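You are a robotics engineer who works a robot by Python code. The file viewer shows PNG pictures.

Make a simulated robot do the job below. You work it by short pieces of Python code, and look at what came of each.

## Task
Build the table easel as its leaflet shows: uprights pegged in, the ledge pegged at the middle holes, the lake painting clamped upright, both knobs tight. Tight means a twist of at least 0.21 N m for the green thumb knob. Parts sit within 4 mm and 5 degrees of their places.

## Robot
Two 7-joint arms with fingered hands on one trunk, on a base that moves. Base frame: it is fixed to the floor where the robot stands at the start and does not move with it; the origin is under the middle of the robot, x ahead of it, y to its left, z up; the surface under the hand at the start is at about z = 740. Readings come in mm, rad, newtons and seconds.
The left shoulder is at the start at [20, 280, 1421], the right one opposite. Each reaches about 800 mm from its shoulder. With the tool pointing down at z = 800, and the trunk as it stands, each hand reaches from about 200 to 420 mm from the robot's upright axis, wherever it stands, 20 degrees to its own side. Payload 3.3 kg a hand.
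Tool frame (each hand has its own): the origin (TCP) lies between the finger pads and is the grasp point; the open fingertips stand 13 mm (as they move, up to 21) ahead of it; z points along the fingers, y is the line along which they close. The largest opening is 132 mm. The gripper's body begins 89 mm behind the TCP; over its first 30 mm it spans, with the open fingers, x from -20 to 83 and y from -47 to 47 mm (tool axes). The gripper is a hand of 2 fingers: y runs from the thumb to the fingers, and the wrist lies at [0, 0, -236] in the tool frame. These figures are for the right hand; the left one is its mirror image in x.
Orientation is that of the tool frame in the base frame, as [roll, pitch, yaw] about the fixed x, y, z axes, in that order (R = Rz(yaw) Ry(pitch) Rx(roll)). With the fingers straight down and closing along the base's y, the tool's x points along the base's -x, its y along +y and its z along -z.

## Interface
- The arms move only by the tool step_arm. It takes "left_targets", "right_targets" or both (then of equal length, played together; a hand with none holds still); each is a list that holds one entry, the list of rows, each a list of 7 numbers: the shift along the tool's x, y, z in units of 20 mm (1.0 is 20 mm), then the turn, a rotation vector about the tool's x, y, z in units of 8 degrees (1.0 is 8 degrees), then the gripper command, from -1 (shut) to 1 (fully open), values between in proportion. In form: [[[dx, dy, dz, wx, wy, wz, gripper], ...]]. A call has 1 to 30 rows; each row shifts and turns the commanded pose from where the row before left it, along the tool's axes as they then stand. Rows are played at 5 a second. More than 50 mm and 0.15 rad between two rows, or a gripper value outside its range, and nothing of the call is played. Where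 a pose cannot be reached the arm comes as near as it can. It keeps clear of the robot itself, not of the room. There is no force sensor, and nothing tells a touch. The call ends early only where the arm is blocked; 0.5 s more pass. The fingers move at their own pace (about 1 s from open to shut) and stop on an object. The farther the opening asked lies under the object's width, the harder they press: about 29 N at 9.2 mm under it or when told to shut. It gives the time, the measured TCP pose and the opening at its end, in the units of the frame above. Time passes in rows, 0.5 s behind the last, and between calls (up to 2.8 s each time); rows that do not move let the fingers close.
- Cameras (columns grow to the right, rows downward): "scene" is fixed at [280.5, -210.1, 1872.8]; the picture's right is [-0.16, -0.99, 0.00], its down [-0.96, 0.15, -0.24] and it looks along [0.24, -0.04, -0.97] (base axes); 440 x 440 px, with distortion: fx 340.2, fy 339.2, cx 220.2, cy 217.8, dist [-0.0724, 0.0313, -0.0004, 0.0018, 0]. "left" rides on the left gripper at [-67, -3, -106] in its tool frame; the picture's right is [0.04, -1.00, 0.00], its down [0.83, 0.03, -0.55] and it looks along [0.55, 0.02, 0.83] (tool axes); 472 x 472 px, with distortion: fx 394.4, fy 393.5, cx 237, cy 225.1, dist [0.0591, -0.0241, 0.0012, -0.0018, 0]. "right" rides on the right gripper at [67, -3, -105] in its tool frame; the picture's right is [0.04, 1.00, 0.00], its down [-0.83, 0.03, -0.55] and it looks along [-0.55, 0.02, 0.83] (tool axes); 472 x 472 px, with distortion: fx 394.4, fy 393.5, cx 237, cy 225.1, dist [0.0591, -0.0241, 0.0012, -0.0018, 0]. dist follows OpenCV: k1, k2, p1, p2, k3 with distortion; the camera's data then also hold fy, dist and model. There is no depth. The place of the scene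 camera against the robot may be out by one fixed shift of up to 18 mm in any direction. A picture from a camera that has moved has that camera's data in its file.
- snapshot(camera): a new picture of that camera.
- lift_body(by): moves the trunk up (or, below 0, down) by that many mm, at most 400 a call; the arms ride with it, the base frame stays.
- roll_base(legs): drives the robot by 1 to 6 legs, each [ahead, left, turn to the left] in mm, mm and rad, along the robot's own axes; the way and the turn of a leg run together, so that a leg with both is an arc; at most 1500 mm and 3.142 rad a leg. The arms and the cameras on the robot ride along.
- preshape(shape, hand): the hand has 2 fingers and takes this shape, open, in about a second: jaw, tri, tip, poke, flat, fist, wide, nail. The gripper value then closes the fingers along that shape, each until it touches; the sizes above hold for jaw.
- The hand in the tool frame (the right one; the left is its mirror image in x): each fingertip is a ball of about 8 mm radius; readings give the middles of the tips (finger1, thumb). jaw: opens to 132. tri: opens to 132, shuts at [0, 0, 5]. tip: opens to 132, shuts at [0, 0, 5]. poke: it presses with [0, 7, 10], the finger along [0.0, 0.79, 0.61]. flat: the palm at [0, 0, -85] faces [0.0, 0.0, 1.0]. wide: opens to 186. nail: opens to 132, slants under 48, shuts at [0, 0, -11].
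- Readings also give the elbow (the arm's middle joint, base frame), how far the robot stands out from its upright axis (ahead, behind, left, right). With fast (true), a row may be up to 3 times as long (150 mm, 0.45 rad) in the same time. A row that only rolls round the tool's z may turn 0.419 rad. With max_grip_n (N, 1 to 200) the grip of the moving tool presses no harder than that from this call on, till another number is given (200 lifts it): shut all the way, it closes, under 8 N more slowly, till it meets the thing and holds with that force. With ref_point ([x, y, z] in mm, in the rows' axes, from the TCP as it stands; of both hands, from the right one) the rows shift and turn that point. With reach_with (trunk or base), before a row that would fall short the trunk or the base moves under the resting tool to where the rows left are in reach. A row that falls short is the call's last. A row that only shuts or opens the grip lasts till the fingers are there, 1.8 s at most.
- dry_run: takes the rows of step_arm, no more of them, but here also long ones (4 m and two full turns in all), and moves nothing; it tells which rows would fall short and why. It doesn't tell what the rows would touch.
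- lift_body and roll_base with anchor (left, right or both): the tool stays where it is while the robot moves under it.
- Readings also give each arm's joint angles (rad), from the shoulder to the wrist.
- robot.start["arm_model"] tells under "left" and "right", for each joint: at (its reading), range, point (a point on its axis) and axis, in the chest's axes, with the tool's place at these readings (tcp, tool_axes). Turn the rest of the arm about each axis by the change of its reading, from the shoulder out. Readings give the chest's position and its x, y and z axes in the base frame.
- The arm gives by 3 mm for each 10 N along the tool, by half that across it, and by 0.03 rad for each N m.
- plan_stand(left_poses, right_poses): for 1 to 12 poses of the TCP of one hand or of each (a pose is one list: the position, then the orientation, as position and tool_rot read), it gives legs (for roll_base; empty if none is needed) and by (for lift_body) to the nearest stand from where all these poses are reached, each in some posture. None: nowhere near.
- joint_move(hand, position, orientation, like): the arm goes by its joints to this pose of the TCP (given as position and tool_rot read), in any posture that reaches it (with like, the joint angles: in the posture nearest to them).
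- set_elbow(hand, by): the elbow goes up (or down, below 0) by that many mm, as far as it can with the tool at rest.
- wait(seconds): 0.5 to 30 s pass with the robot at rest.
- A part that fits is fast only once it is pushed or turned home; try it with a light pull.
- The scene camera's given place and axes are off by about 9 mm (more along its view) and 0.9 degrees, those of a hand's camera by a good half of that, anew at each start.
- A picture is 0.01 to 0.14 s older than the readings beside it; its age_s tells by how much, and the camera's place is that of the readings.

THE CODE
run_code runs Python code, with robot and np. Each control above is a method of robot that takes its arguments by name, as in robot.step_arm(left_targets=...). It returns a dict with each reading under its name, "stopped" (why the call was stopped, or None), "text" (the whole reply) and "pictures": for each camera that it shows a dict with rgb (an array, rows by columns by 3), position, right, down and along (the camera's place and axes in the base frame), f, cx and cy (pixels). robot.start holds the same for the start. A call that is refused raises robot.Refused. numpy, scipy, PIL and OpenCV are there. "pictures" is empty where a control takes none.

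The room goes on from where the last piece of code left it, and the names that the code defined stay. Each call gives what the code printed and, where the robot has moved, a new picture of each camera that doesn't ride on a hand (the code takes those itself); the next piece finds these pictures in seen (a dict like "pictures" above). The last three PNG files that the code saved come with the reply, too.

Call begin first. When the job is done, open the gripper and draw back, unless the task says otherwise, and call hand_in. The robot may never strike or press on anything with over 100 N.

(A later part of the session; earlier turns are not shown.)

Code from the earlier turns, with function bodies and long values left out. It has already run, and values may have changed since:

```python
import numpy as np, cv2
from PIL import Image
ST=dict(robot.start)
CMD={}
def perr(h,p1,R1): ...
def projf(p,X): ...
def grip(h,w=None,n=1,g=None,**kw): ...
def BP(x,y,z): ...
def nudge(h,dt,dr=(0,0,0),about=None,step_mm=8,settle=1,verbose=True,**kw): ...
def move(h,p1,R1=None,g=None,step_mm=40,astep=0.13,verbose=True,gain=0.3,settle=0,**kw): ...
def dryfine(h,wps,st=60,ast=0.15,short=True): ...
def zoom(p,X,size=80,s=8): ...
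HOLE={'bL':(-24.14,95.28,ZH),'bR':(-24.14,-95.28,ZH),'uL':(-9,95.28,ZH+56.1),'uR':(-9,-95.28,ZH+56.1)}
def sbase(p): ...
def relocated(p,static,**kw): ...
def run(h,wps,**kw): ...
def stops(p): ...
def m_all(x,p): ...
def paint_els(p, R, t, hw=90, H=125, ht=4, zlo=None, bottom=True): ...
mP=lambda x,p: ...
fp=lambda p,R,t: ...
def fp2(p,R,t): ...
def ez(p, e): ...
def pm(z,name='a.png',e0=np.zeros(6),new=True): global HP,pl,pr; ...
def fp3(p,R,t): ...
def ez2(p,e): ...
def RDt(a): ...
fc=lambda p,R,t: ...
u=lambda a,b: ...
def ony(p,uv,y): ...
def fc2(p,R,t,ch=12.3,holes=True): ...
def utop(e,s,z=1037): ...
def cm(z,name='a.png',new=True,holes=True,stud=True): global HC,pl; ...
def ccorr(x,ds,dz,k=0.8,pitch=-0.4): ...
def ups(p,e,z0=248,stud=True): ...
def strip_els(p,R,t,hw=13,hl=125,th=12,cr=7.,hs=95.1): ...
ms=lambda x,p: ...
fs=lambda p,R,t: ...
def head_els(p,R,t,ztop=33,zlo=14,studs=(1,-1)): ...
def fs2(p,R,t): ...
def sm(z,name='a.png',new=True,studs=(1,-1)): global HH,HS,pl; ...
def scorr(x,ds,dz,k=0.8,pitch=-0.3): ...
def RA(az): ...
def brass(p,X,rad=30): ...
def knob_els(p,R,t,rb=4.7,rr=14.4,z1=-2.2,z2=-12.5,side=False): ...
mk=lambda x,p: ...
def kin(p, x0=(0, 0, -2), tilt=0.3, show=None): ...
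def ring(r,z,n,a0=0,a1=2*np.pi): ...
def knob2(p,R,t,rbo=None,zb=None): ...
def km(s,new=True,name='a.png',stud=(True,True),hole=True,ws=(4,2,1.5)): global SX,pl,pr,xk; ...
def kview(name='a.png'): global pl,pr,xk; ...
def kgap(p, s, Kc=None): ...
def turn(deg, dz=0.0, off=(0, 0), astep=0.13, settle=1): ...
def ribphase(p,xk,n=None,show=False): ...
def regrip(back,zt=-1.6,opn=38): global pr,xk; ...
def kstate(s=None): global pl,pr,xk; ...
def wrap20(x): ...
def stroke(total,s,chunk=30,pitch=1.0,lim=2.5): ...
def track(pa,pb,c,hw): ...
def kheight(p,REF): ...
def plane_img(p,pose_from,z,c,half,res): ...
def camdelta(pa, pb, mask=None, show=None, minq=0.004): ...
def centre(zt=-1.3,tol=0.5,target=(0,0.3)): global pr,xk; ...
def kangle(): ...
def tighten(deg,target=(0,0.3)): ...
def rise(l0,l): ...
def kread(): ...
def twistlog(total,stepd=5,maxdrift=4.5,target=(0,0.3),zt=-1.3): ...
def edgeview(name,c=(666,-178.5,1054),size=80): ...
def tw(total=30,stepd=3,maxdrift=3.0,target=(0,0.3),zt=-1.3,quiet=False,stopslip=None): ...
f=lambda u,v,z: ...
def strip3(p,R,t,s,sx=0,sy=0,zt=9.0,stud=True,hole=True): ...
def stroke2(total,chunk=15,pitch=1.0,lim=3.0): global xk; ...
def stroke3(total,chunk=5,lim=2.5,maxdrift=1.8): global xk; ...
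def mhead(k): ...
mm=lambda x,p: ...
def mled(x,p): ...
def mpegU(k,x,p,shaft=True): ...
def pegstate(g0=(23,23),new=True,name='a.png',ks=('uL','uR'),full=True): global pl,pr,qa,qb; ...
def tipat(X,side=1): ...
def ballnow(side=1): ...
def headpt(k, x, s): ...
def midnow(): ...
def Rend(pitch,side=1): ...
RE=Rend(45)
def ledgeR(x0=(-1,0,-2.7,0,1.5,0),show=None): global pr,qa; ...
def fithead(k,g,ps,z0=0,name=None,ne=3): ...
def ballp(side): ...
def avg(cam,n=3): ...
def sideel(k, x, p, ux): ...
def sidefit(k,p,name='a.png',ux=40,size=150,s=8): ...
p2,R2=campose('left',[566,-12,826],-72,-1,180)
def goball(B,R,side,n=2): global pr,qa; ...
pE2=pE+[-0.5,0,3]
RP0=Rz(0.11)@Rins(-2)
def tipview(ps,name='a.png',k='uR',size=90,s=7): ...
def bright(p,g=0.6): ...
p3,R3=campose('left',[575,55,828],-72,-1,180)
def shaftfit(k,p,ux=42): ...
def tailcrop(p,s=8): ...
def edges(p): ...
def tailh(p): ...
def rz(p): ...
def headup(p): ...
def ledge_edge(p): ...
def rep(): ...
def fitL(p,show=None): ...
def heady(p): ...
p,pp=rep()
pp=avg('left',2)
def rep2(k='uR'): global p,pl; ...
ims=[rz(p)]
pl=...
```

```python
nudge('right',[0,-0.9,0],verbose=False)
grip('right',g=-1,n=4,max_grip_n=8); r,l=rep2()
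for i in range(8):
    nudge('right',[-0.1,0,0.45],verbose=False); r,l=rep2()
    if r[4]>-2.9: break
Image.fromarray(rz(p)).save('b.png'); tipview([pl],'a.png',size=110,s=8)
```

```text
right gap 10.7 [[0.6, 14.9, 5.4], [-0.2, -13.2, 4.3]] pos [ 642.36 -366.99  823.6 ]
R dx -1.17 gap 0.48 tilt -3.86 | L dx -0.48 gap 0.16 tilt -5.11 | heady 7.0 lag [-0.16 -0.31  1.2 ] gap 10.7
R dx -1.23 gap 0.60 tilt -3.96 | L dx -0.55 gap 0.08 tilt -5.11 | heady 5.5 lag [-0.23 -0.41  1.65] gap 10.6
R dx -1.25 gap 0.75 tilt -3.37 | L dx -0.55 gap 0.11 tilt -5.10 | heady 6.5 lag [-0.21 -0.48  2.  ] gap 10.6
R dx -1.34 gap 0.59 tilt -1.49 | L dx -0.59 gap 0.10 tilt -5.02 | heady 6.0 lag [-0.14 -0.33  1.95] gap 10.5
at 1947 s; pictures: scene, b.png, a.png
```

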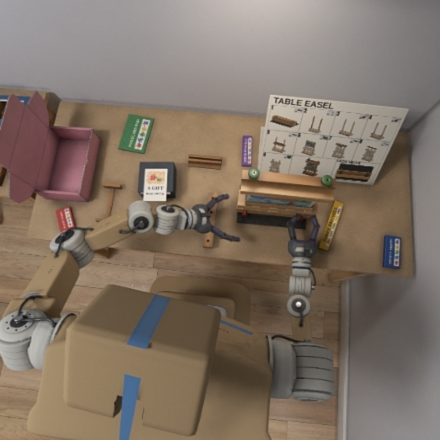

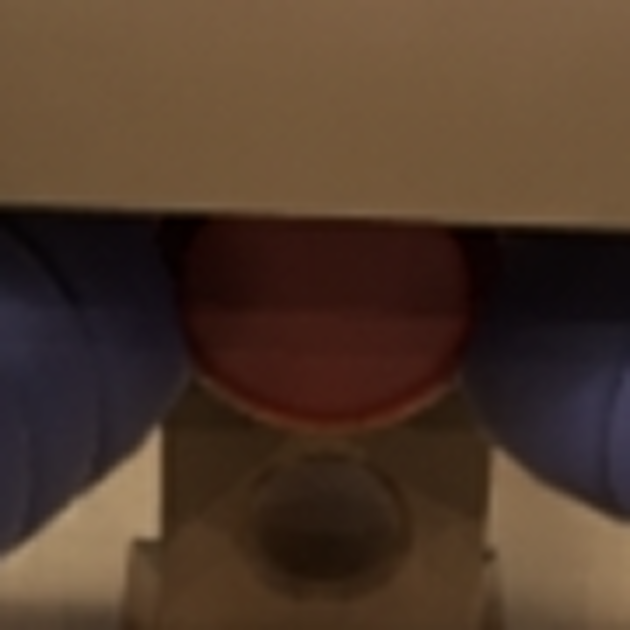

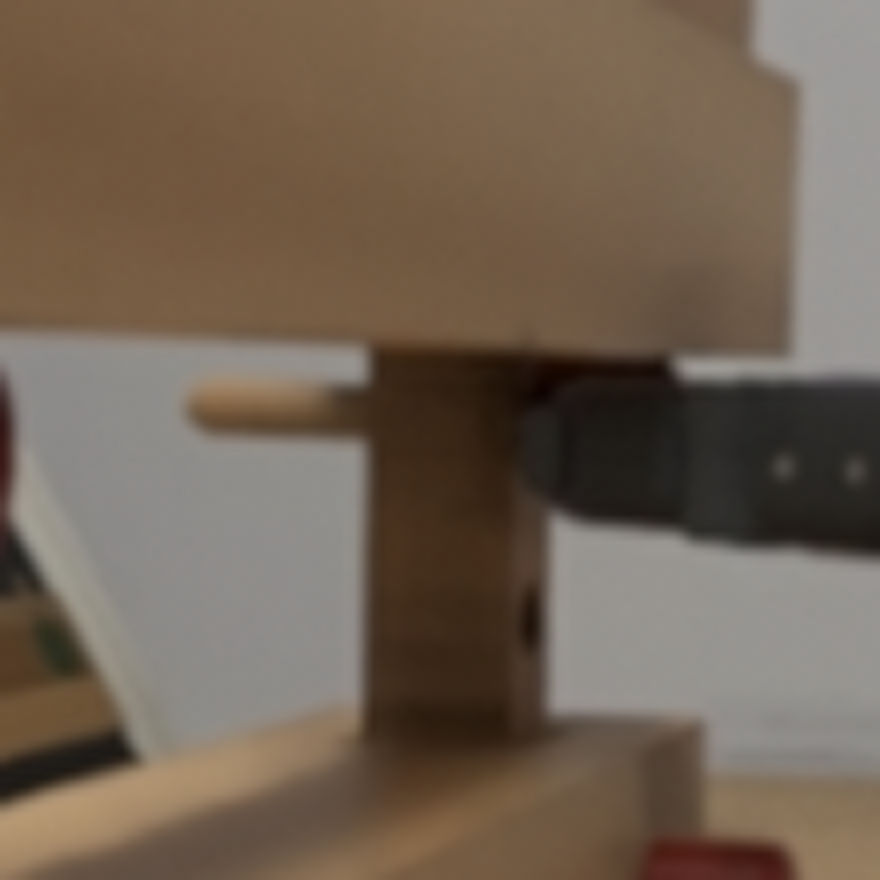

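```python
nudge('right',[-0.5,0,-0.2],verbose=False); rep2()
grip('right',g=-1,n=2,max_grip_n=3); rep2()
grip('right',17,n=2,max_grip_n=3); rep2()
grip('right',27,n=2,max_grip_n=3); rep2()
nudge('right',[0,0,-1.0],verbose=False); nudge('right',[-28,0,0],step_mm=7); rep2()
sidefit('uR',pl,'a.png',ux=42)
```

```text
R dx -1.30 gap 0.56 tilt -1.34 | L dx -0.57 gap 0.09 tilt -5.00 | heady 6.0 lag [-0.58 -0.94  0.95] gap 10.4
right gap 12.4 [[0.2, 13.5, 5.4], [0.1, -13.5, 3.2]] pos [ 642.06 -366.65  825.1 ]
R dx -1.30 gap 0.82 tilt -1.21 | L dx -0.53 gap 0.13 tilt -5.11 | heady 8.0 lag [-0.66 -0.65  0.85] gap 12.4
right gap 16.1 [[-0.5, 16.3, 4.8], [-0.5, -15.8, 4.9]] pos [ 641.67 -366.34  825.1 ]
R dx -1.32 gap 0.86 tilt -4.49 | L dx -0.63 gap 0.07 tilt -5.17 | heady 1.0 lag [-0.27 -0.96  0.85] gap 16.1
right gap 26.7 [[0.0, 20.6, 5.2], [0.3, -21.8, 5.9]] pos [ 641.67 -366.34  825.  ]
R dx -1.18 gap 0.95 tilt -4.66 | L dx -0.52 gap 0.12 tilt -5.77 | heady 1.0 lag [-0.27 -0.96  0.95] gap 26.7
right at [ 614.61 -367.29  824.7 ] err [-1.21 -0.01  0.25] [-0.2  -0.19 -0.05] gap 26.7 elb [ 129. -373.  923.] t 1951.5
R dx -1.20 gap 0.92 tilt -4.86 | L dx -0.46 gap 0.17 tilt -5.81 | heady 2.5 lag [-1.21 -0.01  0.25] gap 26.7
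uR cam shift [1.21 1.71 0.47] upright dx -1.11 lean -1.14 | gap 0.46 dz -0.29 tilt -4.66 yaw -1.00
at 1951 s; pictures: scene, a.png
```

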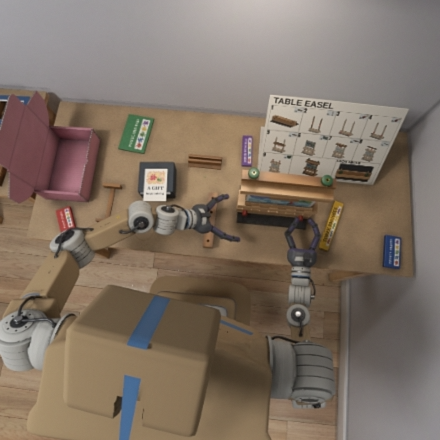

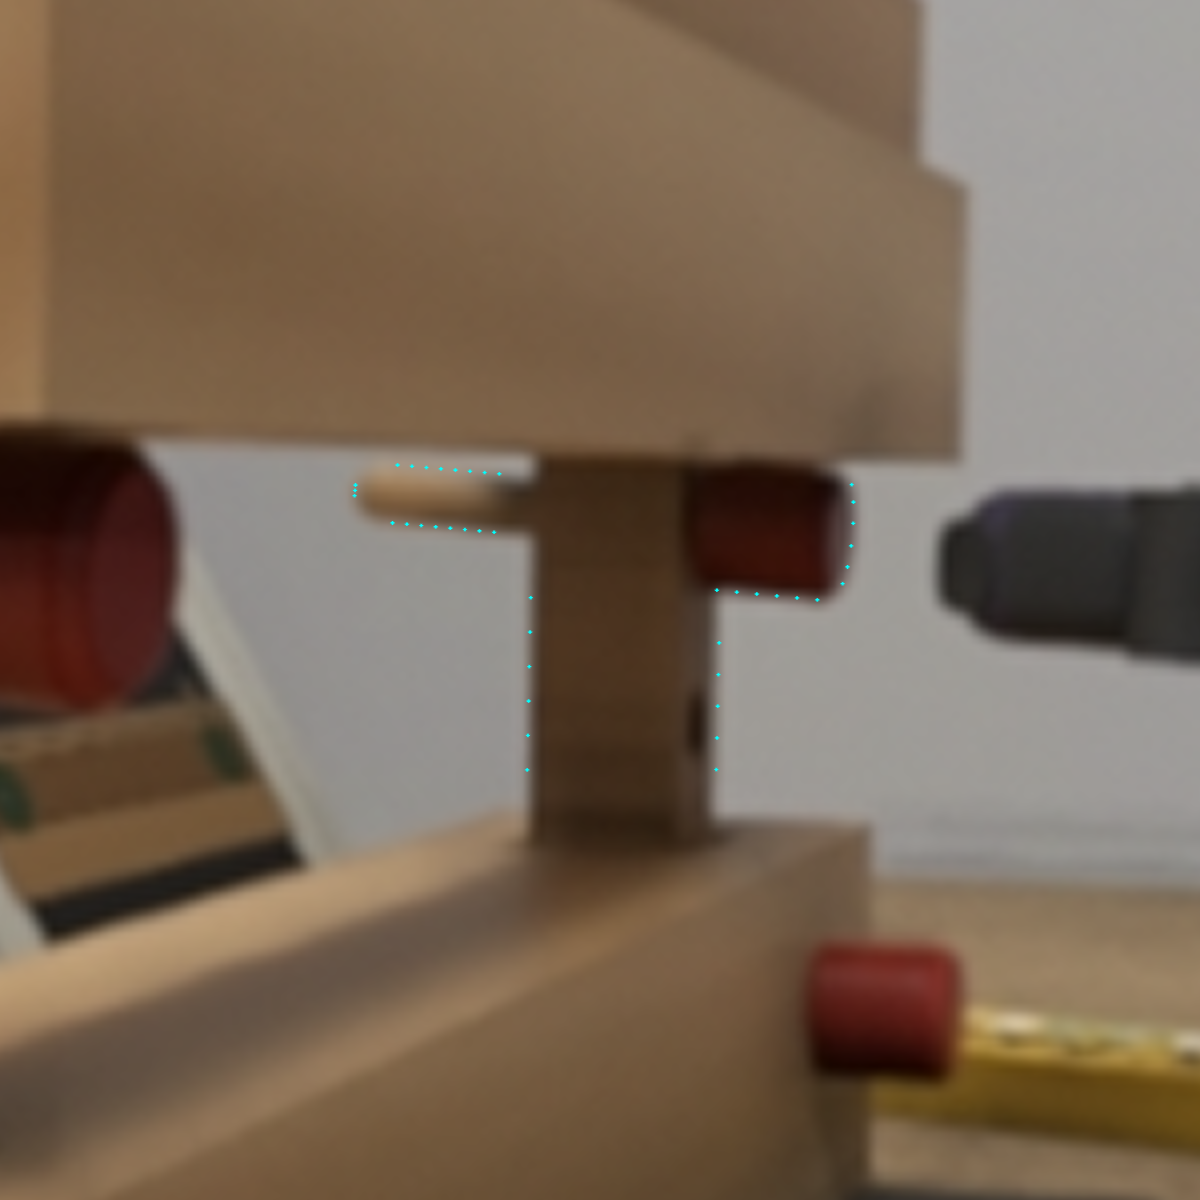

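```python
def subedge(p,X0,X1,w=3,n=8):
    # mean signed image offset (px, along +x of the easel) of the edge near the segment X0-X1
    g=p['rgb'].astype(float).mean(2); from scipy.ndimage import map_coordinates
    out=[]
    for t in np.linspace(0,1,n):
        X=np.array(X0)*(1-t)+np.array(X1)*t; a,b=projf(p,np.array([X,X+[1,0,0]])); d=(b-a); s=np.linalg.norm(d); d/=s
        ts=np.arange(-w-1,w+1.01,0.25); pr_=map_coordinates(g,[a[1]+ts*d[1],a[0]+ts*d[0]],order=3)
        dg=np.abs(np.gradient(pr_)); i=4+np.argmax(dg[4:-4]); lo,hi=max(i-6,0),min(i+7,len(ts)); wt=np.clip(dg[lo:hi]-0.3*dg[i],0,None)
        out.append((ts[lo:hi]*wt).sum()/wt.sum()/s)
    return np.median(out)
def play(p):
    q=relocated(p,sbase)
    lR=subedge(q,BP(-35.3,-125.5,839.5),BP(-35.3,-125.5,848)); lRt=subedge(q,BP(-36,-125.5,857),BP(-36,-125.5,864))
    uR=subedge(q,BP(-10,-104.3,808),BP(-10,-104.3,817))
    lL=subedge(q,BP(15,125.5,839),BP(15,125.5,846),w=4); lLt=subedge(q,BP(14.5,125.5,858),BP(14.5,125.5,865),w=4)
    uL=subedge(q,BP(8.5,104.3,800),BP(8.5,104.3,812))
    return np.round([lR-uR,lRt-lR,uR,lL-uL,lLt-lL,uL],2)
for i in range(3):
    pl=avg('left',3); print('uR-play, pitchR, uprR, uL-play, pitchL, uprL',play(pl))
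robot.wait(seconds=5)
r,l=rep2(); print(play(pl))
Image.fromarray(pl['rgb'][::-1,::-1]).resize((1416,1416),Image.LANCZOS).save('a.png')
```

```text
uR-play, pitchR, uprR, uL-play, pitchL, uprL [-0.49  0.33  0.65  0.92 -0.01 -0.03]
uR-play, pitchR, uprR, uL-play, pitchL, uprL [-0.47  0.28  0.65  0.92 -0.02 -0.  ]
uR-play, pitchR, uprR, uL-play, pitchL, uprL [-0.46  0.33  0.64  0.91  0.   -0.01]
R dx -1.16 gap 0.96 tilt -4.64 | L dx -0.48 gap 0.15 tilt -5.76 | heady 3.0 lag [-1.21 -0.01  0.25] gap 26.7
[-0.4   0.33  0.64  0.87 -0.06  0.04]
at 1956 s; pictures: scene, a.png
```

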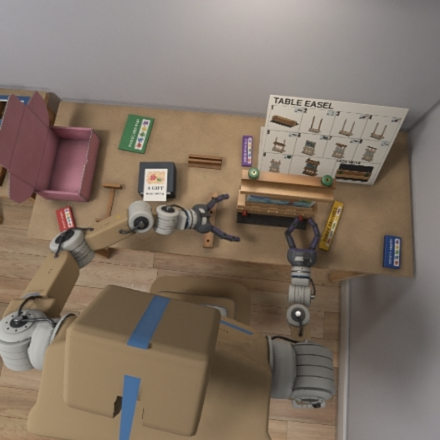

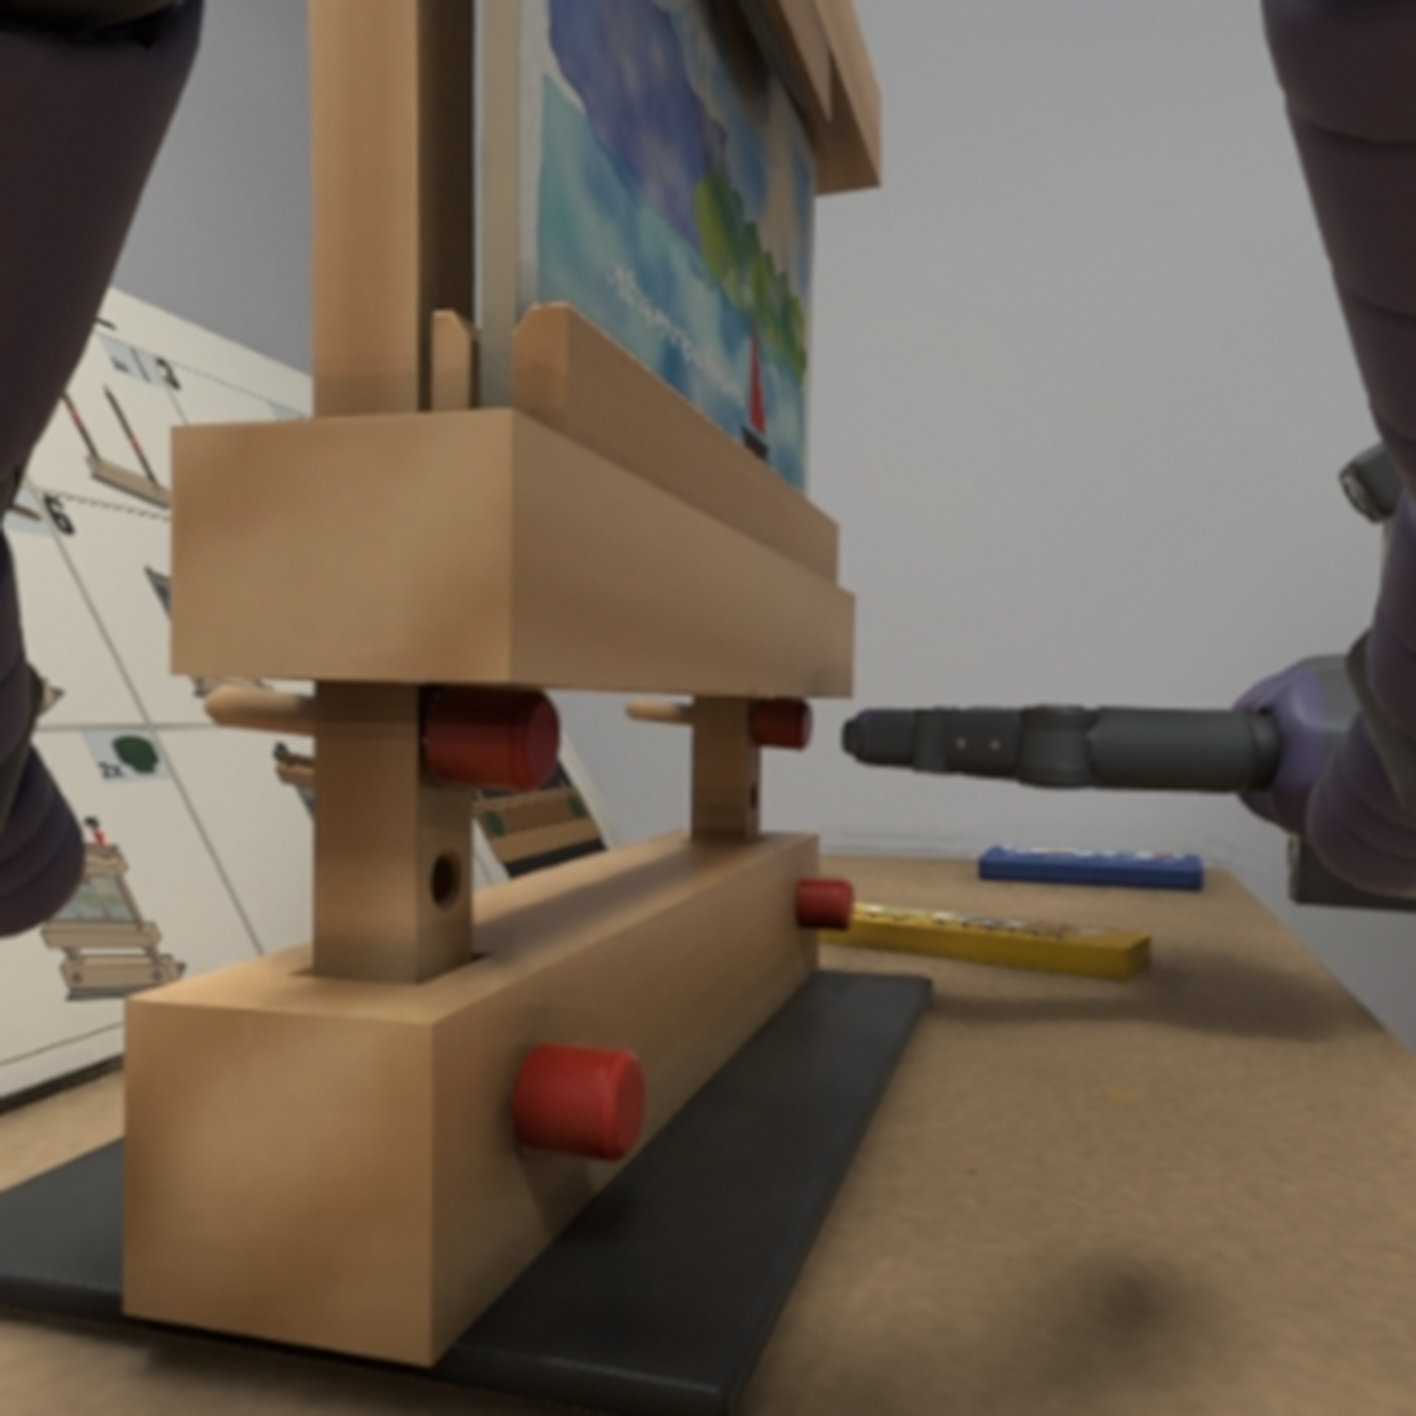

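```python
move('right',np.array([632,-367.2,824.8]),RP0,step_mm=6,settle=1,gain=0)
move('right',np.array([642.2,-367.2,824.8]),RP0,step_mm=4,settle=1,gain=0)
def rep3(k='uR'):
    r,l=rep2(k); y=play(pl); print('      playR %.2f pitchR %.2f uprR %.2f | playL %.2f pitchL %.2f uprL %.2f'%tuple(y)); return r,l,y
rep3()
grip('right',21,n=1,max_grip_n=8); grip('right',g=-1,n=4,max_grip_n=8); r,l,y=rep3()
for i in range(8):
    if r[4]>-2.6: break
    nudge('right',[-0.2,0,0.4],verbose=False); r,l,y=rep3()
for i in range(2):
    nudge('right',[-0.5,0,0.0],verbose=False); r,l,y=rep3()
Image.fromarray(rz(p)).save('b.png'); tipview([pl],'a.png',size=110,s=8)
```

```text
right at [ 631.36 -366.48  824.9 ] err [ 0.64 -0.72 -0.1 ] [-0.21 -0.08 -0.05] gap 26.7 elb [ 145. -369.  918.] t 1957.6
right at [ 642.81 -366.35  824.3 ] err [-0.61 -0.85  0.5 ] [-0.2  -0.31 -0.05] gap 26.8 elb [ 153. -376.  917.] t 1958.5
R dx -1.20 gap 0.88 tilt -4.65 | L dx -0.47 gap 0.19 tilt -5.82 | heady 4.5 lag [-0.61 -0.85  0.5 ] gap 26.8
      playR -0.50 pitchR 0.35 uprR 0.69 | playL 0.93 pitchL -0.02 uprL -0.04
right gap 22.3 [[-0.1, 17.4, 4.6], [0.4, -19.3, 3.8]] pos [ 642.49 -366.33  824.5 ]
right gap 10.9 [[-1.1, 13.5, 6.3], [-0.4, -13.6, 5.5]] pos [ 642.74 -366.47  824.3 ]
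R dx -1.18 gap 0.55 tilt -3.80 | L dx -0.50 gap 0.22 tilt -5.15 | heady 7.5 lag [-0.54 -0.73  0.5 ] gap 10.9
      playR -0.29 pitchR 0.19 uprR 0.72 | playL 1.09 pitchL -0.17 uprL -0.01
R dx -1.20 gap 0.58 tilt -3.80 | L dx -0.55 gap 0.14 tilt -5.14 | heady 7.0 lag [-0.71 -0.82  0.9 ] gap 10.9
      playR -0.30 pitchR 0.19 uprR 0.72 | playL 1.08 pitchL -0.18 uprL 0.02
R dx -1.22 gap 0.38 tilt -3.30 | L dx -0.61 gap 0.11 tilt -5.12 | heady 12.5 lag [-0.85 -0.29  1.2 ] gap 10.8
      playR -0.26 pitchR 0.18 uprR 0.69 | playL 1.11 pitchL -0.26 uprL -0.03
R dx -1.29 gap 0.45 tilt -1.59 | L dx -0.58 gap 0.11 tilt -5.12 | heady 7.5 lag [-0.56 -0.16  0.4 ] gap 10.8
      playR -0.13 pitchR 0.23 uprR 0.66 | playL 1.12 pitchL -0.27 uprL -0.01
R dx -1.34 gap 0.99 tilt -1.10 | L dx -0.62 gap 0.15 tilt -5.15 | heady 11.0 lag [-0.31 -0.27  0.2 ] gap 10.8
      playR -0.43 pitchR 0.32 uprR 0.65 | playL 1.02 pitchL -0.17 uprL -0.01
R dx -1.32 gap 1.03 tilt -1.12 | L dx -0.66 gap 0.11 tilt -5.14 | heady 11.0 lag [-0.78 -0.37  0.2 ] gap 10.8
      playR -0.42 pitchR 0.30 uprR 0.68 | playL 1.03 pitchL -0.18 uprL -0.00
at 1964 s; pictures: scene, b.png, a.png
```

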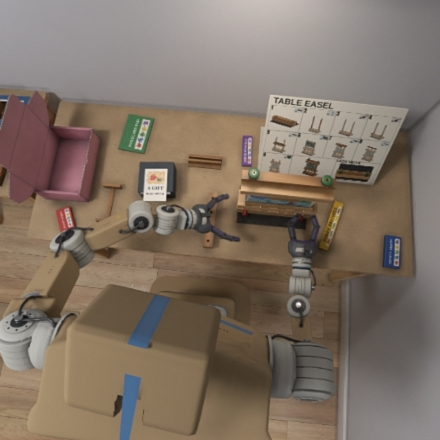

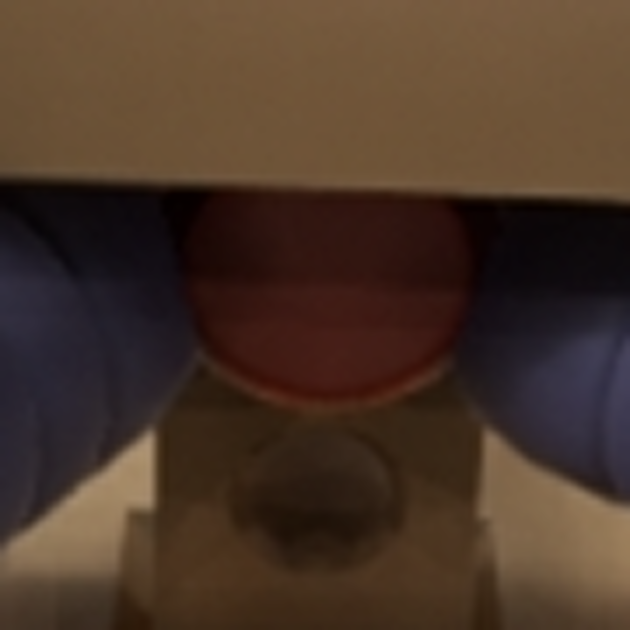

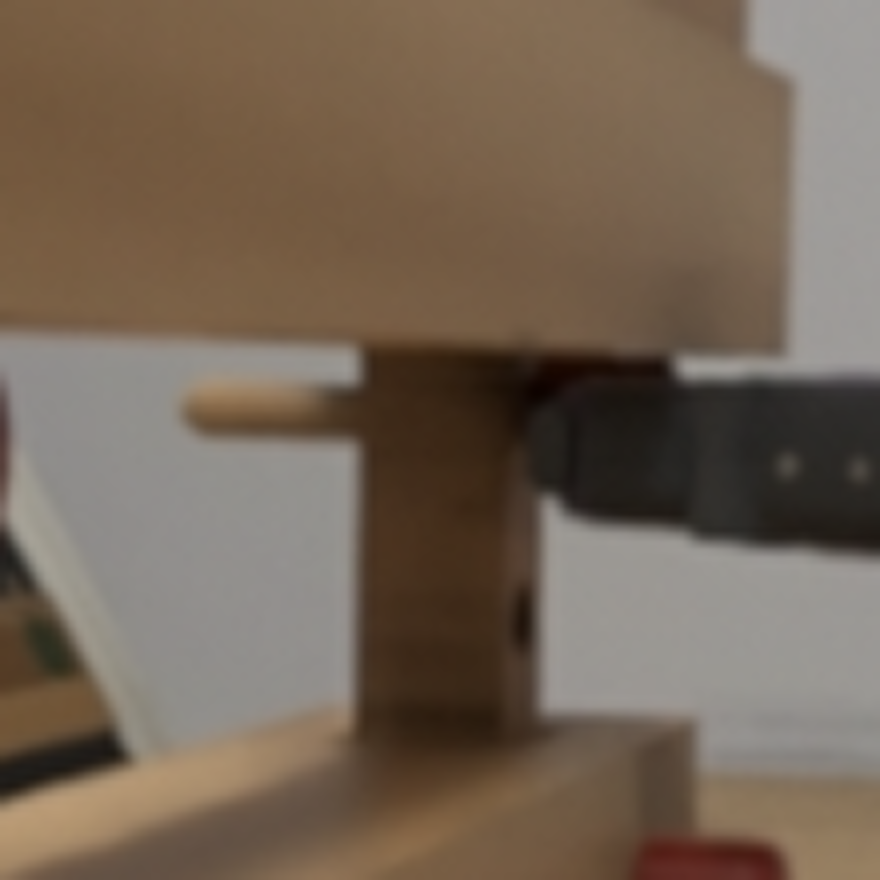

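```python
for i in range(2):
    nudge('right',[-0.5,0,-0.1],verbose=False); r,l,y=rep3()
    if r[2]>1.7: break
```

```text
R dx -1.36 gap 1.36 tilt -0.76 | L dx -0.58 gap 0.23 tilt -5.23 | heady 12.5 lag [-0.78 -0.34  0.1 ] gap 10.8
      playR -0.69 pitchR 0.42 uprR 0.68 | playL 1.00 pitchL -0.00 uprL -0.02
R dx -1.32 gap 2.39 tilt -0.69 | L dx -0.58 gap 0.25 tilt -5.23 | heady 11.5 lag [-0.1  -1.27 -0.6 ] gap 11.0
      playR -0.69 pitchR 0.46 uprR 0.60 | playL 0.98 pitchL 0.20 uprL -0.03
at 1965 s; pictures: scene
```

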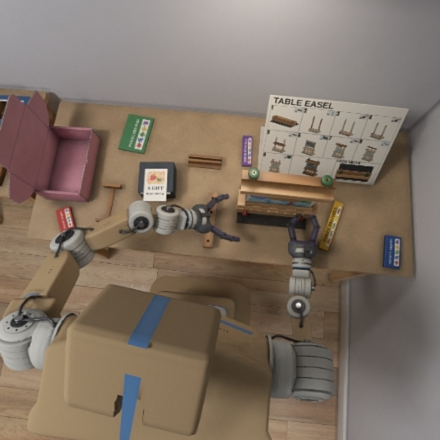

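```python
for i in range(9):
    nudge('right',[0.5,0,0],verbose=False); r,l,y=rep3()
    if r[2]<0.75: break
print('pull')
for i in range(14):
    nudge('right',[-0.25,0,0],verbose=False); r,l,y=rep3()
    if y[0]<-0.62 or r[2]>1.4: break
```

```text
R dx -1.38 gap 2.33 tilt -0.67 | L dx -0.60 gap 0.18 tilt -5.18 | heady 12.5 lag [ 0.4  -1.27 -0.5 ] gap 10.5
      playR -0.65 pitchR 0.45 uprR 0.60 | playL 0.99 pitchL 0.20 uprL 0.01
R dx -0.95 gap 2.07 tilt -0.63 | L dx -0.22 gap 0.09 tilt -4.85 | heady 13.0 lag [ 0.69 -0.08  1.  ] gap 12.0
      playR -0.48 pitchR 0.44 uprR 1.12 | playL 1.30 pitchL 0.27 uprL 0.30
R dx -0.44 gap 1.94 tilt -0.54 | L dx 0.05 gap -0.10 tilt -4.50 | heady 11.5 lag [ 0.44 -0.38  0.4 ] gap 10.1
      playR -0.28 pitchR 0.57 uprR 1.53 | playL 1.52 pitchL -0.01 uprL 0.57
R dx -0.58 gap 1.76 tilt -0.65 | L dx 0.04 gap -0.01 tilt -4.56 | heady 7.5 lag [ 0.97 -0.48  0.4 ] gap 10.1
      playR -0.28 pitchR 0.52 uprR 1.52 | playL 1.56 pitchL -0.04 uprL 0.53
R dx -0.40 gap 1.67 tilt -0.84 | L dx 0.03 gap -0.13 tilt -4.53 | heady 10.0 lag [-0.09 -1.62  0.1 ] gap 10.1
      playR 0.09 pitchR 0.27 uprR 1.57 | playL 1.56 pitchL -0.07 uprL 0.56
R dx -0.36 gap 1.32 tilt -0.89 | L dx 0.05 gap -0.19 tilt -4.42 | heady 8.5 lag [ 0.02 -1.72  0.1 ] gap 10.1
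      playR 0.25 pitchR 0.36 uprR 1.59 | playL 1.59 pitchL -0.12 uprL 0.59
R dx -0.24 gap 1.27 tilt -0.86 | L dx 0.06 gap -0.22 tilt -4.54 | heady 5.0 lag [-0.56 -0.76  0.3 ] gap 10.1
      playR 0.29 pitchR 0.38 uprR 1.61 | playL 1.63 pitchL -0.12 uprL 0.61
R dx -0.29 gap 1.14 tilt -0.95 | L dx 0.04 gap -0.22 tilt -4.47 | heady 2.5 lag [-0.25 -0.81  0.3 ] gap 10.1
      playR 0.26 pitchR 0.35 uprR 1.56 | playL 1.64 pitchL -0.14 uprL 0.60
R dx -0.57 gap -0.10 tilt -1.50 | L dx 0.07 gap -0.13 tilt -4.45 | heady 10.0 lag [-0.33 -0.97  0.6 ] gap 10.7
      playR 0.30 pitchR 0.27 uprR 1.56 | playL 1.60 pitchL -0.07 uprL 0.58
pull
R dx -0.42 gap 0.01 tilt -0.95 | L dx 0.05 gap -0.15 tilt -4.51 | heady 10.5 lag [-0.56 -1.06  0.5 ] gap 10.8
      playR 0.25 pitchR 0.28 uprR 1.54 | playL 1.62 pitchL -0.09 uprL 0.55
R dx -0.33 gap -0.04 tilt -0.93 | L dx 0.05 gap -0.20 tilt -4.52 | heady 10.0 lag [-0.59 -1.11  0.5 ] gap 9.7
      playR 0.31 pitchR 0.31 uprR 1.56 | playL 1.62 pitchL -0.14 uprL 0.61
R dx -0.30 gap -0.03 tilt -0.96 | L dx 0.07 gap -0.15 tilt -4.47 | heady 9.0 lag [-0.84 -1.11  0.6 ] gap 9.6
      playR 0.28 pitchR 0.23 uprR 1.61 | playL 1.62 pitchL -0.11 uprL 0.59
R dx -0.57 gap -0.06 tilt -1.00 | L dx -0.01 gap -0.10 tilt -4.50 | heady 9.5 lag [-0.77 -1.13  0.6 ] gap 9.3
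      playR 0.17 pitchR 0.24 uprR 1.54 | playL 1.62 pitchL -0.11 uprL 0.50
R dx -0.90 gap 0.16 tilt -1.98 | L dx -0.24 gap 0.06 tilt -4.87 | heady 5.5 lag [-0.21  0.12  1.7 ] gap 9.2
      playR -0.09 pitchR 0.29 uprR 1.21 | playL 1.46 pitchL 0.00 uprL 0.25
R dx -1.15 gap 0.40 tilt -1.98 | L dx -0.42 gap 0.15 tilt -5.09 | heady 2.5 lag [-0.15  0.1   1.7 ] gap 9.2
      playR 0.02 pitchR 0.23 uprR 0.72 | playL 1.36 pitchL -0.13 uprL 0.04
R dx -1.11 gap 0.37 tilt -1.80 | L dx -0.43 gap 0.15 tilt -5.09 | heady 4.0 lag [-0.3   0.12  1.7 ] gap 9.2
      playR 0.04 pitchR 0.23 uprR 0.78 | playL 1.37 pitchL -0.14 uprL 0.05
R dx -1.17 gap 0.31 tilt -1.64 | L dx -0.50 gap 0.11 tilt -5.10 | heady 10.0 lag [-1.16  0.48  1.  ] gap 9.2
      playR -0.01 pitchR 0.27 uprR 0.76 | playL 1.28 pitchL -0.20 uprL 0.04
R dx -1.16 gap 0.39 tilt -1.64 | L dx -0.46 gap 0.15 tilt -5.10 | heady 8.5 lag [-1.39  0.38  1.  ] gap 9.2
      playR -0.04 pitchR 0.19 uprR 0.72 | playL 1.29 pitchL -0.13 uprL 0.05
R dx -1.20 gap 0.38 tilt -1.66 | L dx -0.47 gap 0.15 tilt -5.29 | heady 6.5 lag [-1.64  0.38  0.9 ] gap 9.2
      playR -0.05 pitchR 0.26 uprR 0.65 | playL 1.29 pitchL -0.13 uprL 0.03
R dx -1.18 gap 0.41 tilt -1.64 | L dx -0.48 gap 0.14 tilt -5.14 | heady 7.0 lag [-1.89  0.38  0.9 ] gap 9.2
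      playR -0.03 pitchR 0.15 uprR 0.73 | playL 1.28 pitchL -0.14 uprL 0.05
R dx -1.18 gap 0.40 tilt -1.64 | L dx -0.45 gap 0.18 tilt -5.12 | heady 9.0 lag [-2.14  0.38  0.9 ] gap 9.2
      playR -0.06 pitchR 0.26 uprR 0.69 | playL 1.29 pitchL -0.12 uprL 0.03
R dx -1.34 gap 0.83 tilt -1.29 | L dx -0.59 gap 0.12 tilt -5.16 | heady 11.5 lag [-0.75 -0.32  1.1 ] gap 9.1
      playR -0.33 pitchR 0.23 uprR 0.69 | playL 1.08 pitchL -0.12 uprL 0.03
R dx -1.32 gap 0.88 tilt -1.25 | L dx -0.57 gap 0.16 tilt -5.19 | heady 10.0 lag [-1.   -0.32  1.1 ] gap 9.1
      playR -0.34 pitchR 0.23 uprR 0.64 | playL 1.04 pitchL -0.05 uprL 0.03
at 1977 s; pictures: scene
```

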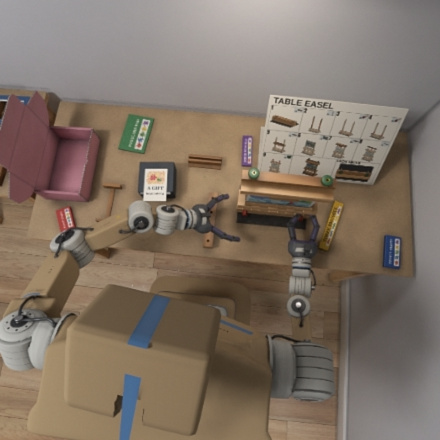

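```python
for i in range(8):
    nudge('right',[-0.2,0,0],verbose=False); r,l,y=rep3()
    if y[0]<-0.58 or r[2]>1.35: break
Image.fromarray(rz(p)).save('b.png'); tipview([pl],'a.png',size=110,s=8)
```

```text
R dx -1.33 gap 0.89 tilt -1.26 | L dx -0.57 gap 0.14 tilt -5.17 | heady 10.5 lag [-1.2  -0.32  1.1 ] gap 9.1
      playR -0.34 pitchR 0.23 uprR 0.64 | playL 1.04 pitchL -0.06 uprL 0.04
R dx -1.31 gap 0.87 tilt -1.25 | L dx -0.56 gap 0.17 tilt -5.15 | heady 10.5 lag [-1.4  -0.32  1.1 ] gap 9.1
      playR -0.34 pitchR 0.24 uprR 0.64 | playL 1.04 pitchL -0.03 uprL 0.02
R dx -1.30 gap 0.87 tilt -1.22 | L dx -0.51 gap 0.21 tilt -5.17 | heady 8.5 lag [-1.6  -0.32  1.1 ] gap 9.1
      playR -0.35 pitchR 0.22 uprR 0.64 | playL 1.06 pitchL -0.04 uprL 0.02
R dx -1.29 gap 0.90 tilt -1.28 | L dx -0.52 gap 0.20 tilt -5.19 | heady 10.0 lag [-1.8  -0.32  1.1 ] gap 9.1
      playR -0.36 pitchR 0.26 uprR 0.63 | playL 1.08 pitchL 0.01 uprL 0.02
R dx -1.32 gap 0.87 tilt -1.27 | L dx -0.56 gap 0.16 tilt -5.19 | heady 9.0 lag [-2.   -0.32  1.1 ] gap 9.1
      playR -0.35 pitchR 0.25 uprR 0.63 | playL 1.05 pitchL -0.05 uprL 0.02
R dx -1.33 gap 0.92 tilt -1.22 | L dx -0.54 gap 0.20 tilt -5.18 | heady 9.0 lag [-2.11 -0.3   1.1 ] gap 9.1
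      playR -0.35 pitchR 0.24 uprR 0.61 | playL 1.04 pitchL 0.01 uprL 0.01
R dx -1.34 gap 1.14 tilt -0.89 | L dx -0.55 gap 0.17 tilt -5.36 | heady 8.5 lag [-1.38 -0.67  1.5 ] gap 9.1
      playR -0.62 pitchR 0.42 uprR 0.70 | playL 1.07 pitchL 0.12 uprL 0.02
at 1981 s; pictures: scene, b.png, a.png
```

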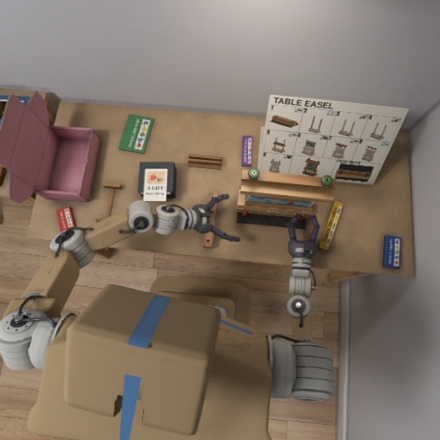

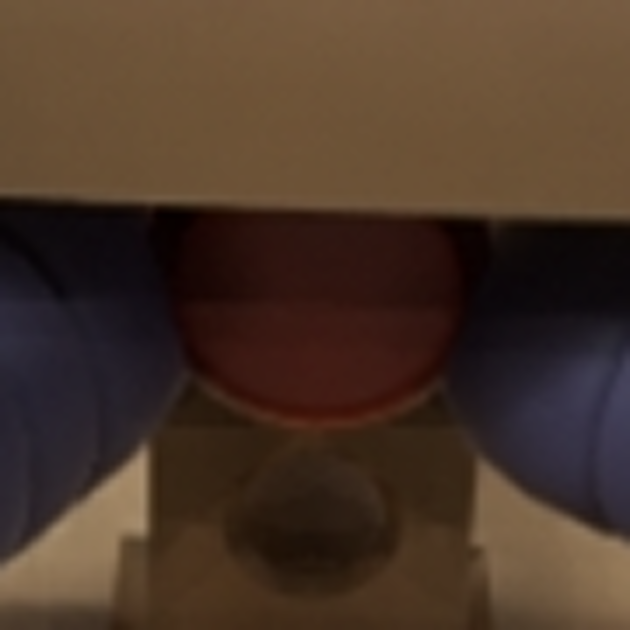

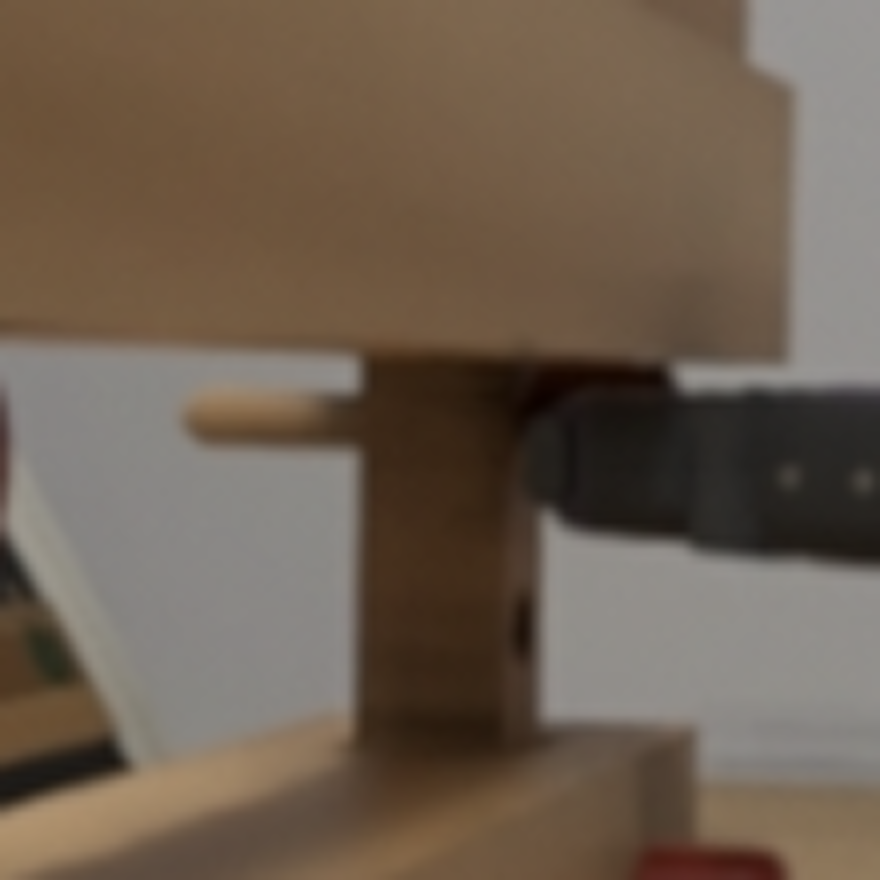

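```python
grip('right',27,n=2); rep3()
nudge('right',[0,0,-1.0],verbose=False); nudge('right',[-28,0,0],step_mm=7); rep3()
sidefit('uR',pl,'a.png',ux=42)
robot.wait(seconds=6); rep3()
```

```text
right gap 27.3 [[0.1, 21.6, 5.2], [0.0, -23.3, 4.7]] pos [ 640.05 -366.46  824.5 ]
R dx -1.16 gap 1.13 tilt -3.57 | L dx -0.50 gap 0.25 tilt -5.86 | heady 8.5 lag [-0.85 -0.74  1.3 ] gap 27.3
      playR -0.49 pitchR 0.35 uprR 0.69 | playL 0.96 pitchL 0.17 uprL 0.04
right at [ 612.42 -366.83  823.8 ] err [-1.22 -0.37  1.  ] [-0.21 -0.19  0.07] gap 26.8 elb [ 126. -380.  926.] t 1983.8
R dx -1.13 gap 1.20 tilt -3.57 | L dx -0.53 gap 0.24 tilt -5.86 | heady 7.0 lag [-1.22 -0.37  1.  ] gap 26.8
      playR -0.52 pitchR 0.33 uprR 0.69 | playL 0.99 pitchL 0.17 uprL 0.00
uR cam shift [1.45 1.91 0.46] upright dx -1.07 lean -1.17 | gap 0.69 dz -0.34 tilt -3.39 yaw -1.12
R dx -1.18 gap 1.14 tilt -3.62 | L dx -0.51 gap 0.26 tilt -5.85 | heady 5.0 lag [-1.22 -0.37  1.  ] gap 26.8
      playR -0.49 pitchR 0.30 uprR 0.68 | playL 0.95 pitchL 0.12 uprL 0.05
at 1990 s; pictures: scene, a.png
```

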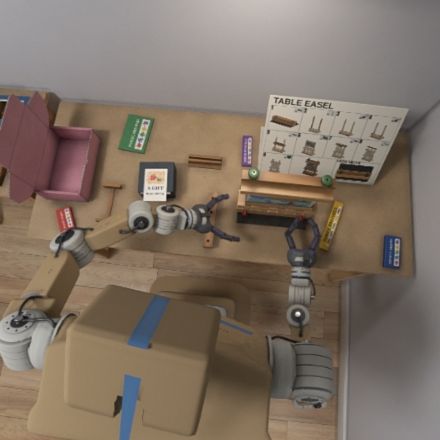

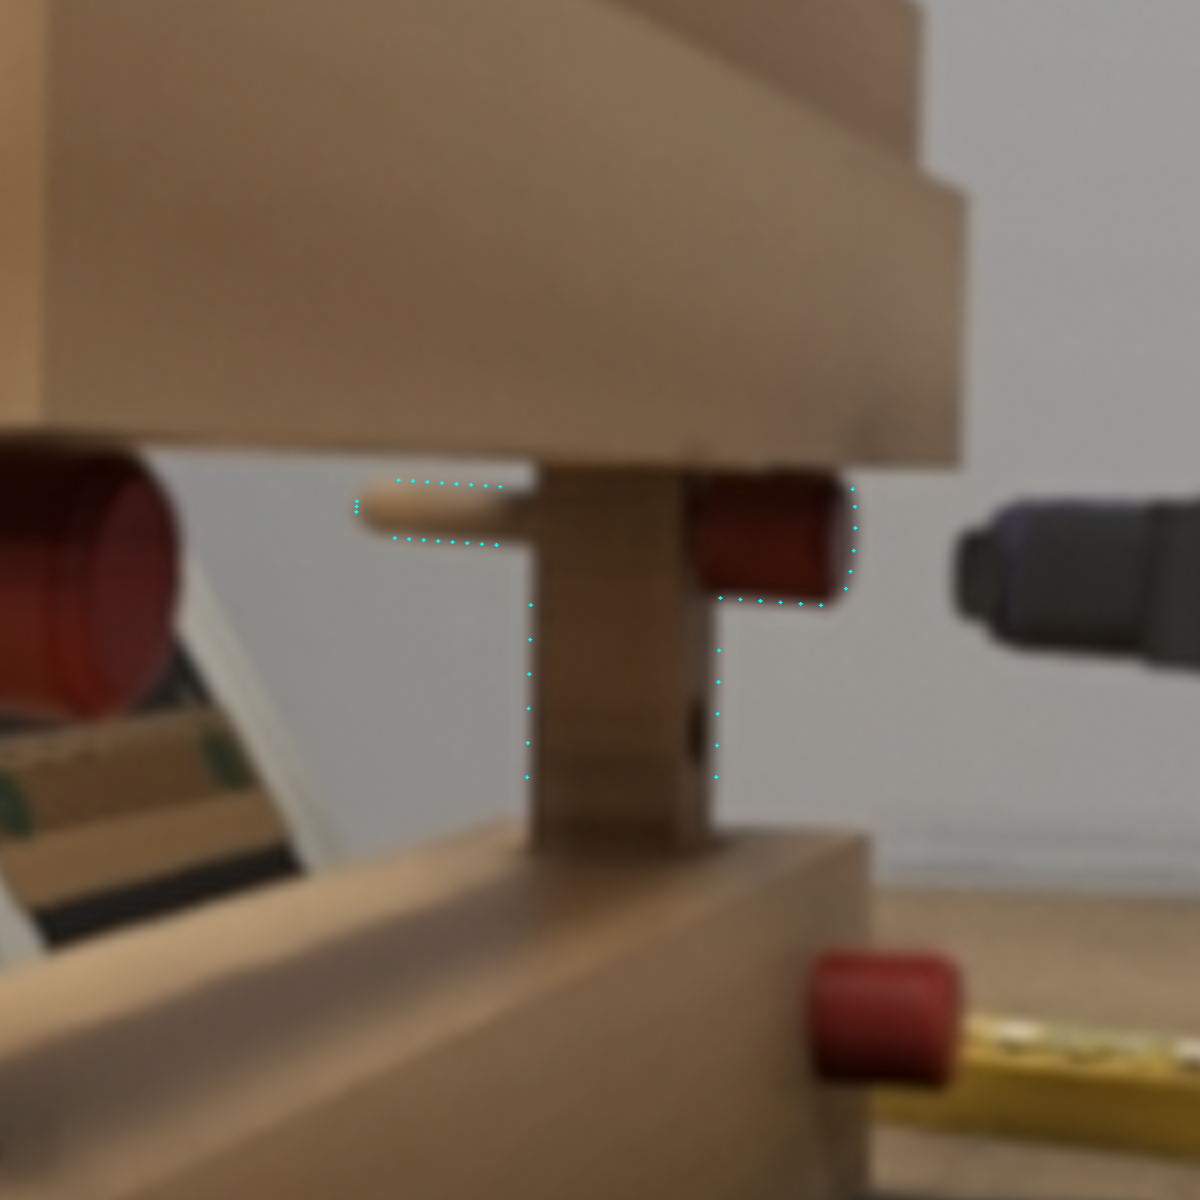

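```python
run('left',[(p3,R3)],step_mm=20)
run('right',[(np.array([596,-366,826.]),RP0)],step_mm=10)
print(dryfine('right',[(np.array([596,-176.5,826.]),RP0),(np.array([645,-176.5,825.]),RP0)]))
run('right',[(np.array([596,-176.5,826.]),RP0)],step_mm=30)
move('right',np.array([618,-176.5,824.8]),RP0,step_mm=8,settle=1,gain=0)
p=avg('right',2); pl=avg('left',3)
def lz(p): return zoom(p,BP(-20,HOLE['uL'][1],822),90,7)
Image.fromarray(zoom(p,BP(-20,HOLE['uL'][1],826),160,6)).save('b.png')
Image.fromarray(pl['rgb'][::-1,::-1]).resize((1416,1416),Image.LANCZOS).save('a.png')
shaftfit('uL',pl); fitL(pl); shaftfit('uR',pl); print(play(pl))
```

```text
left at [612.85 -63.87 823.6 ] err [ 0.35 -0.51 -0.47] [-0.04  0.12  0.15] gap 130.2 elb [ 417.  339. 1005.] t 1991.8
[0.799, 0.379, -1.147, 1.546, -0.642, -0.236, -0.698]
right at [ 595.83 -366.66  825.2 ] err [0.17 0.66 0.8 ] [-0.18 -0.25  0.01] gap 26.8 elb [ 114. -377.  931.] t 1993.2
[-0.442, 0.26, -0.08, 1.73, 0.206, 0.326, 1.831]
[4, 5] every row is in reach
right at [ 596.73 -175.9   824.  ] err [-0.73 -0.6   2.  ] [ 0.36 -0.1  -0.04] gap 26.8 elb [ 124. -261.  917.] t 1995.6
[-0.374, -0.113, -0.407, 1.634, 0.346, 0.374, 1.417]
right at [ 617.07 -178.49  824.1 ] err [0.93 1.99 0.7 ] [ 0.37 -0.04  0.13] gap 26.8 elb [ 143. -260.  915.] t 1996.7
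uL upright dx -0.35 lean -0.48 | gap 0.13 dz -0.80 tilt -5.23
uL dx -0.42 lean -0.74 | gap 0.57 dz -0.59 tilt -4.90
uR upright dx -3.24 lean -1.02 | gap 0.00 dz -0.40 tilt -3.49
[ 0.63  0.44 -0.41  1.49 -0.45  0.06]
at 1997 s; pictures: scene, b.png, a.png
```

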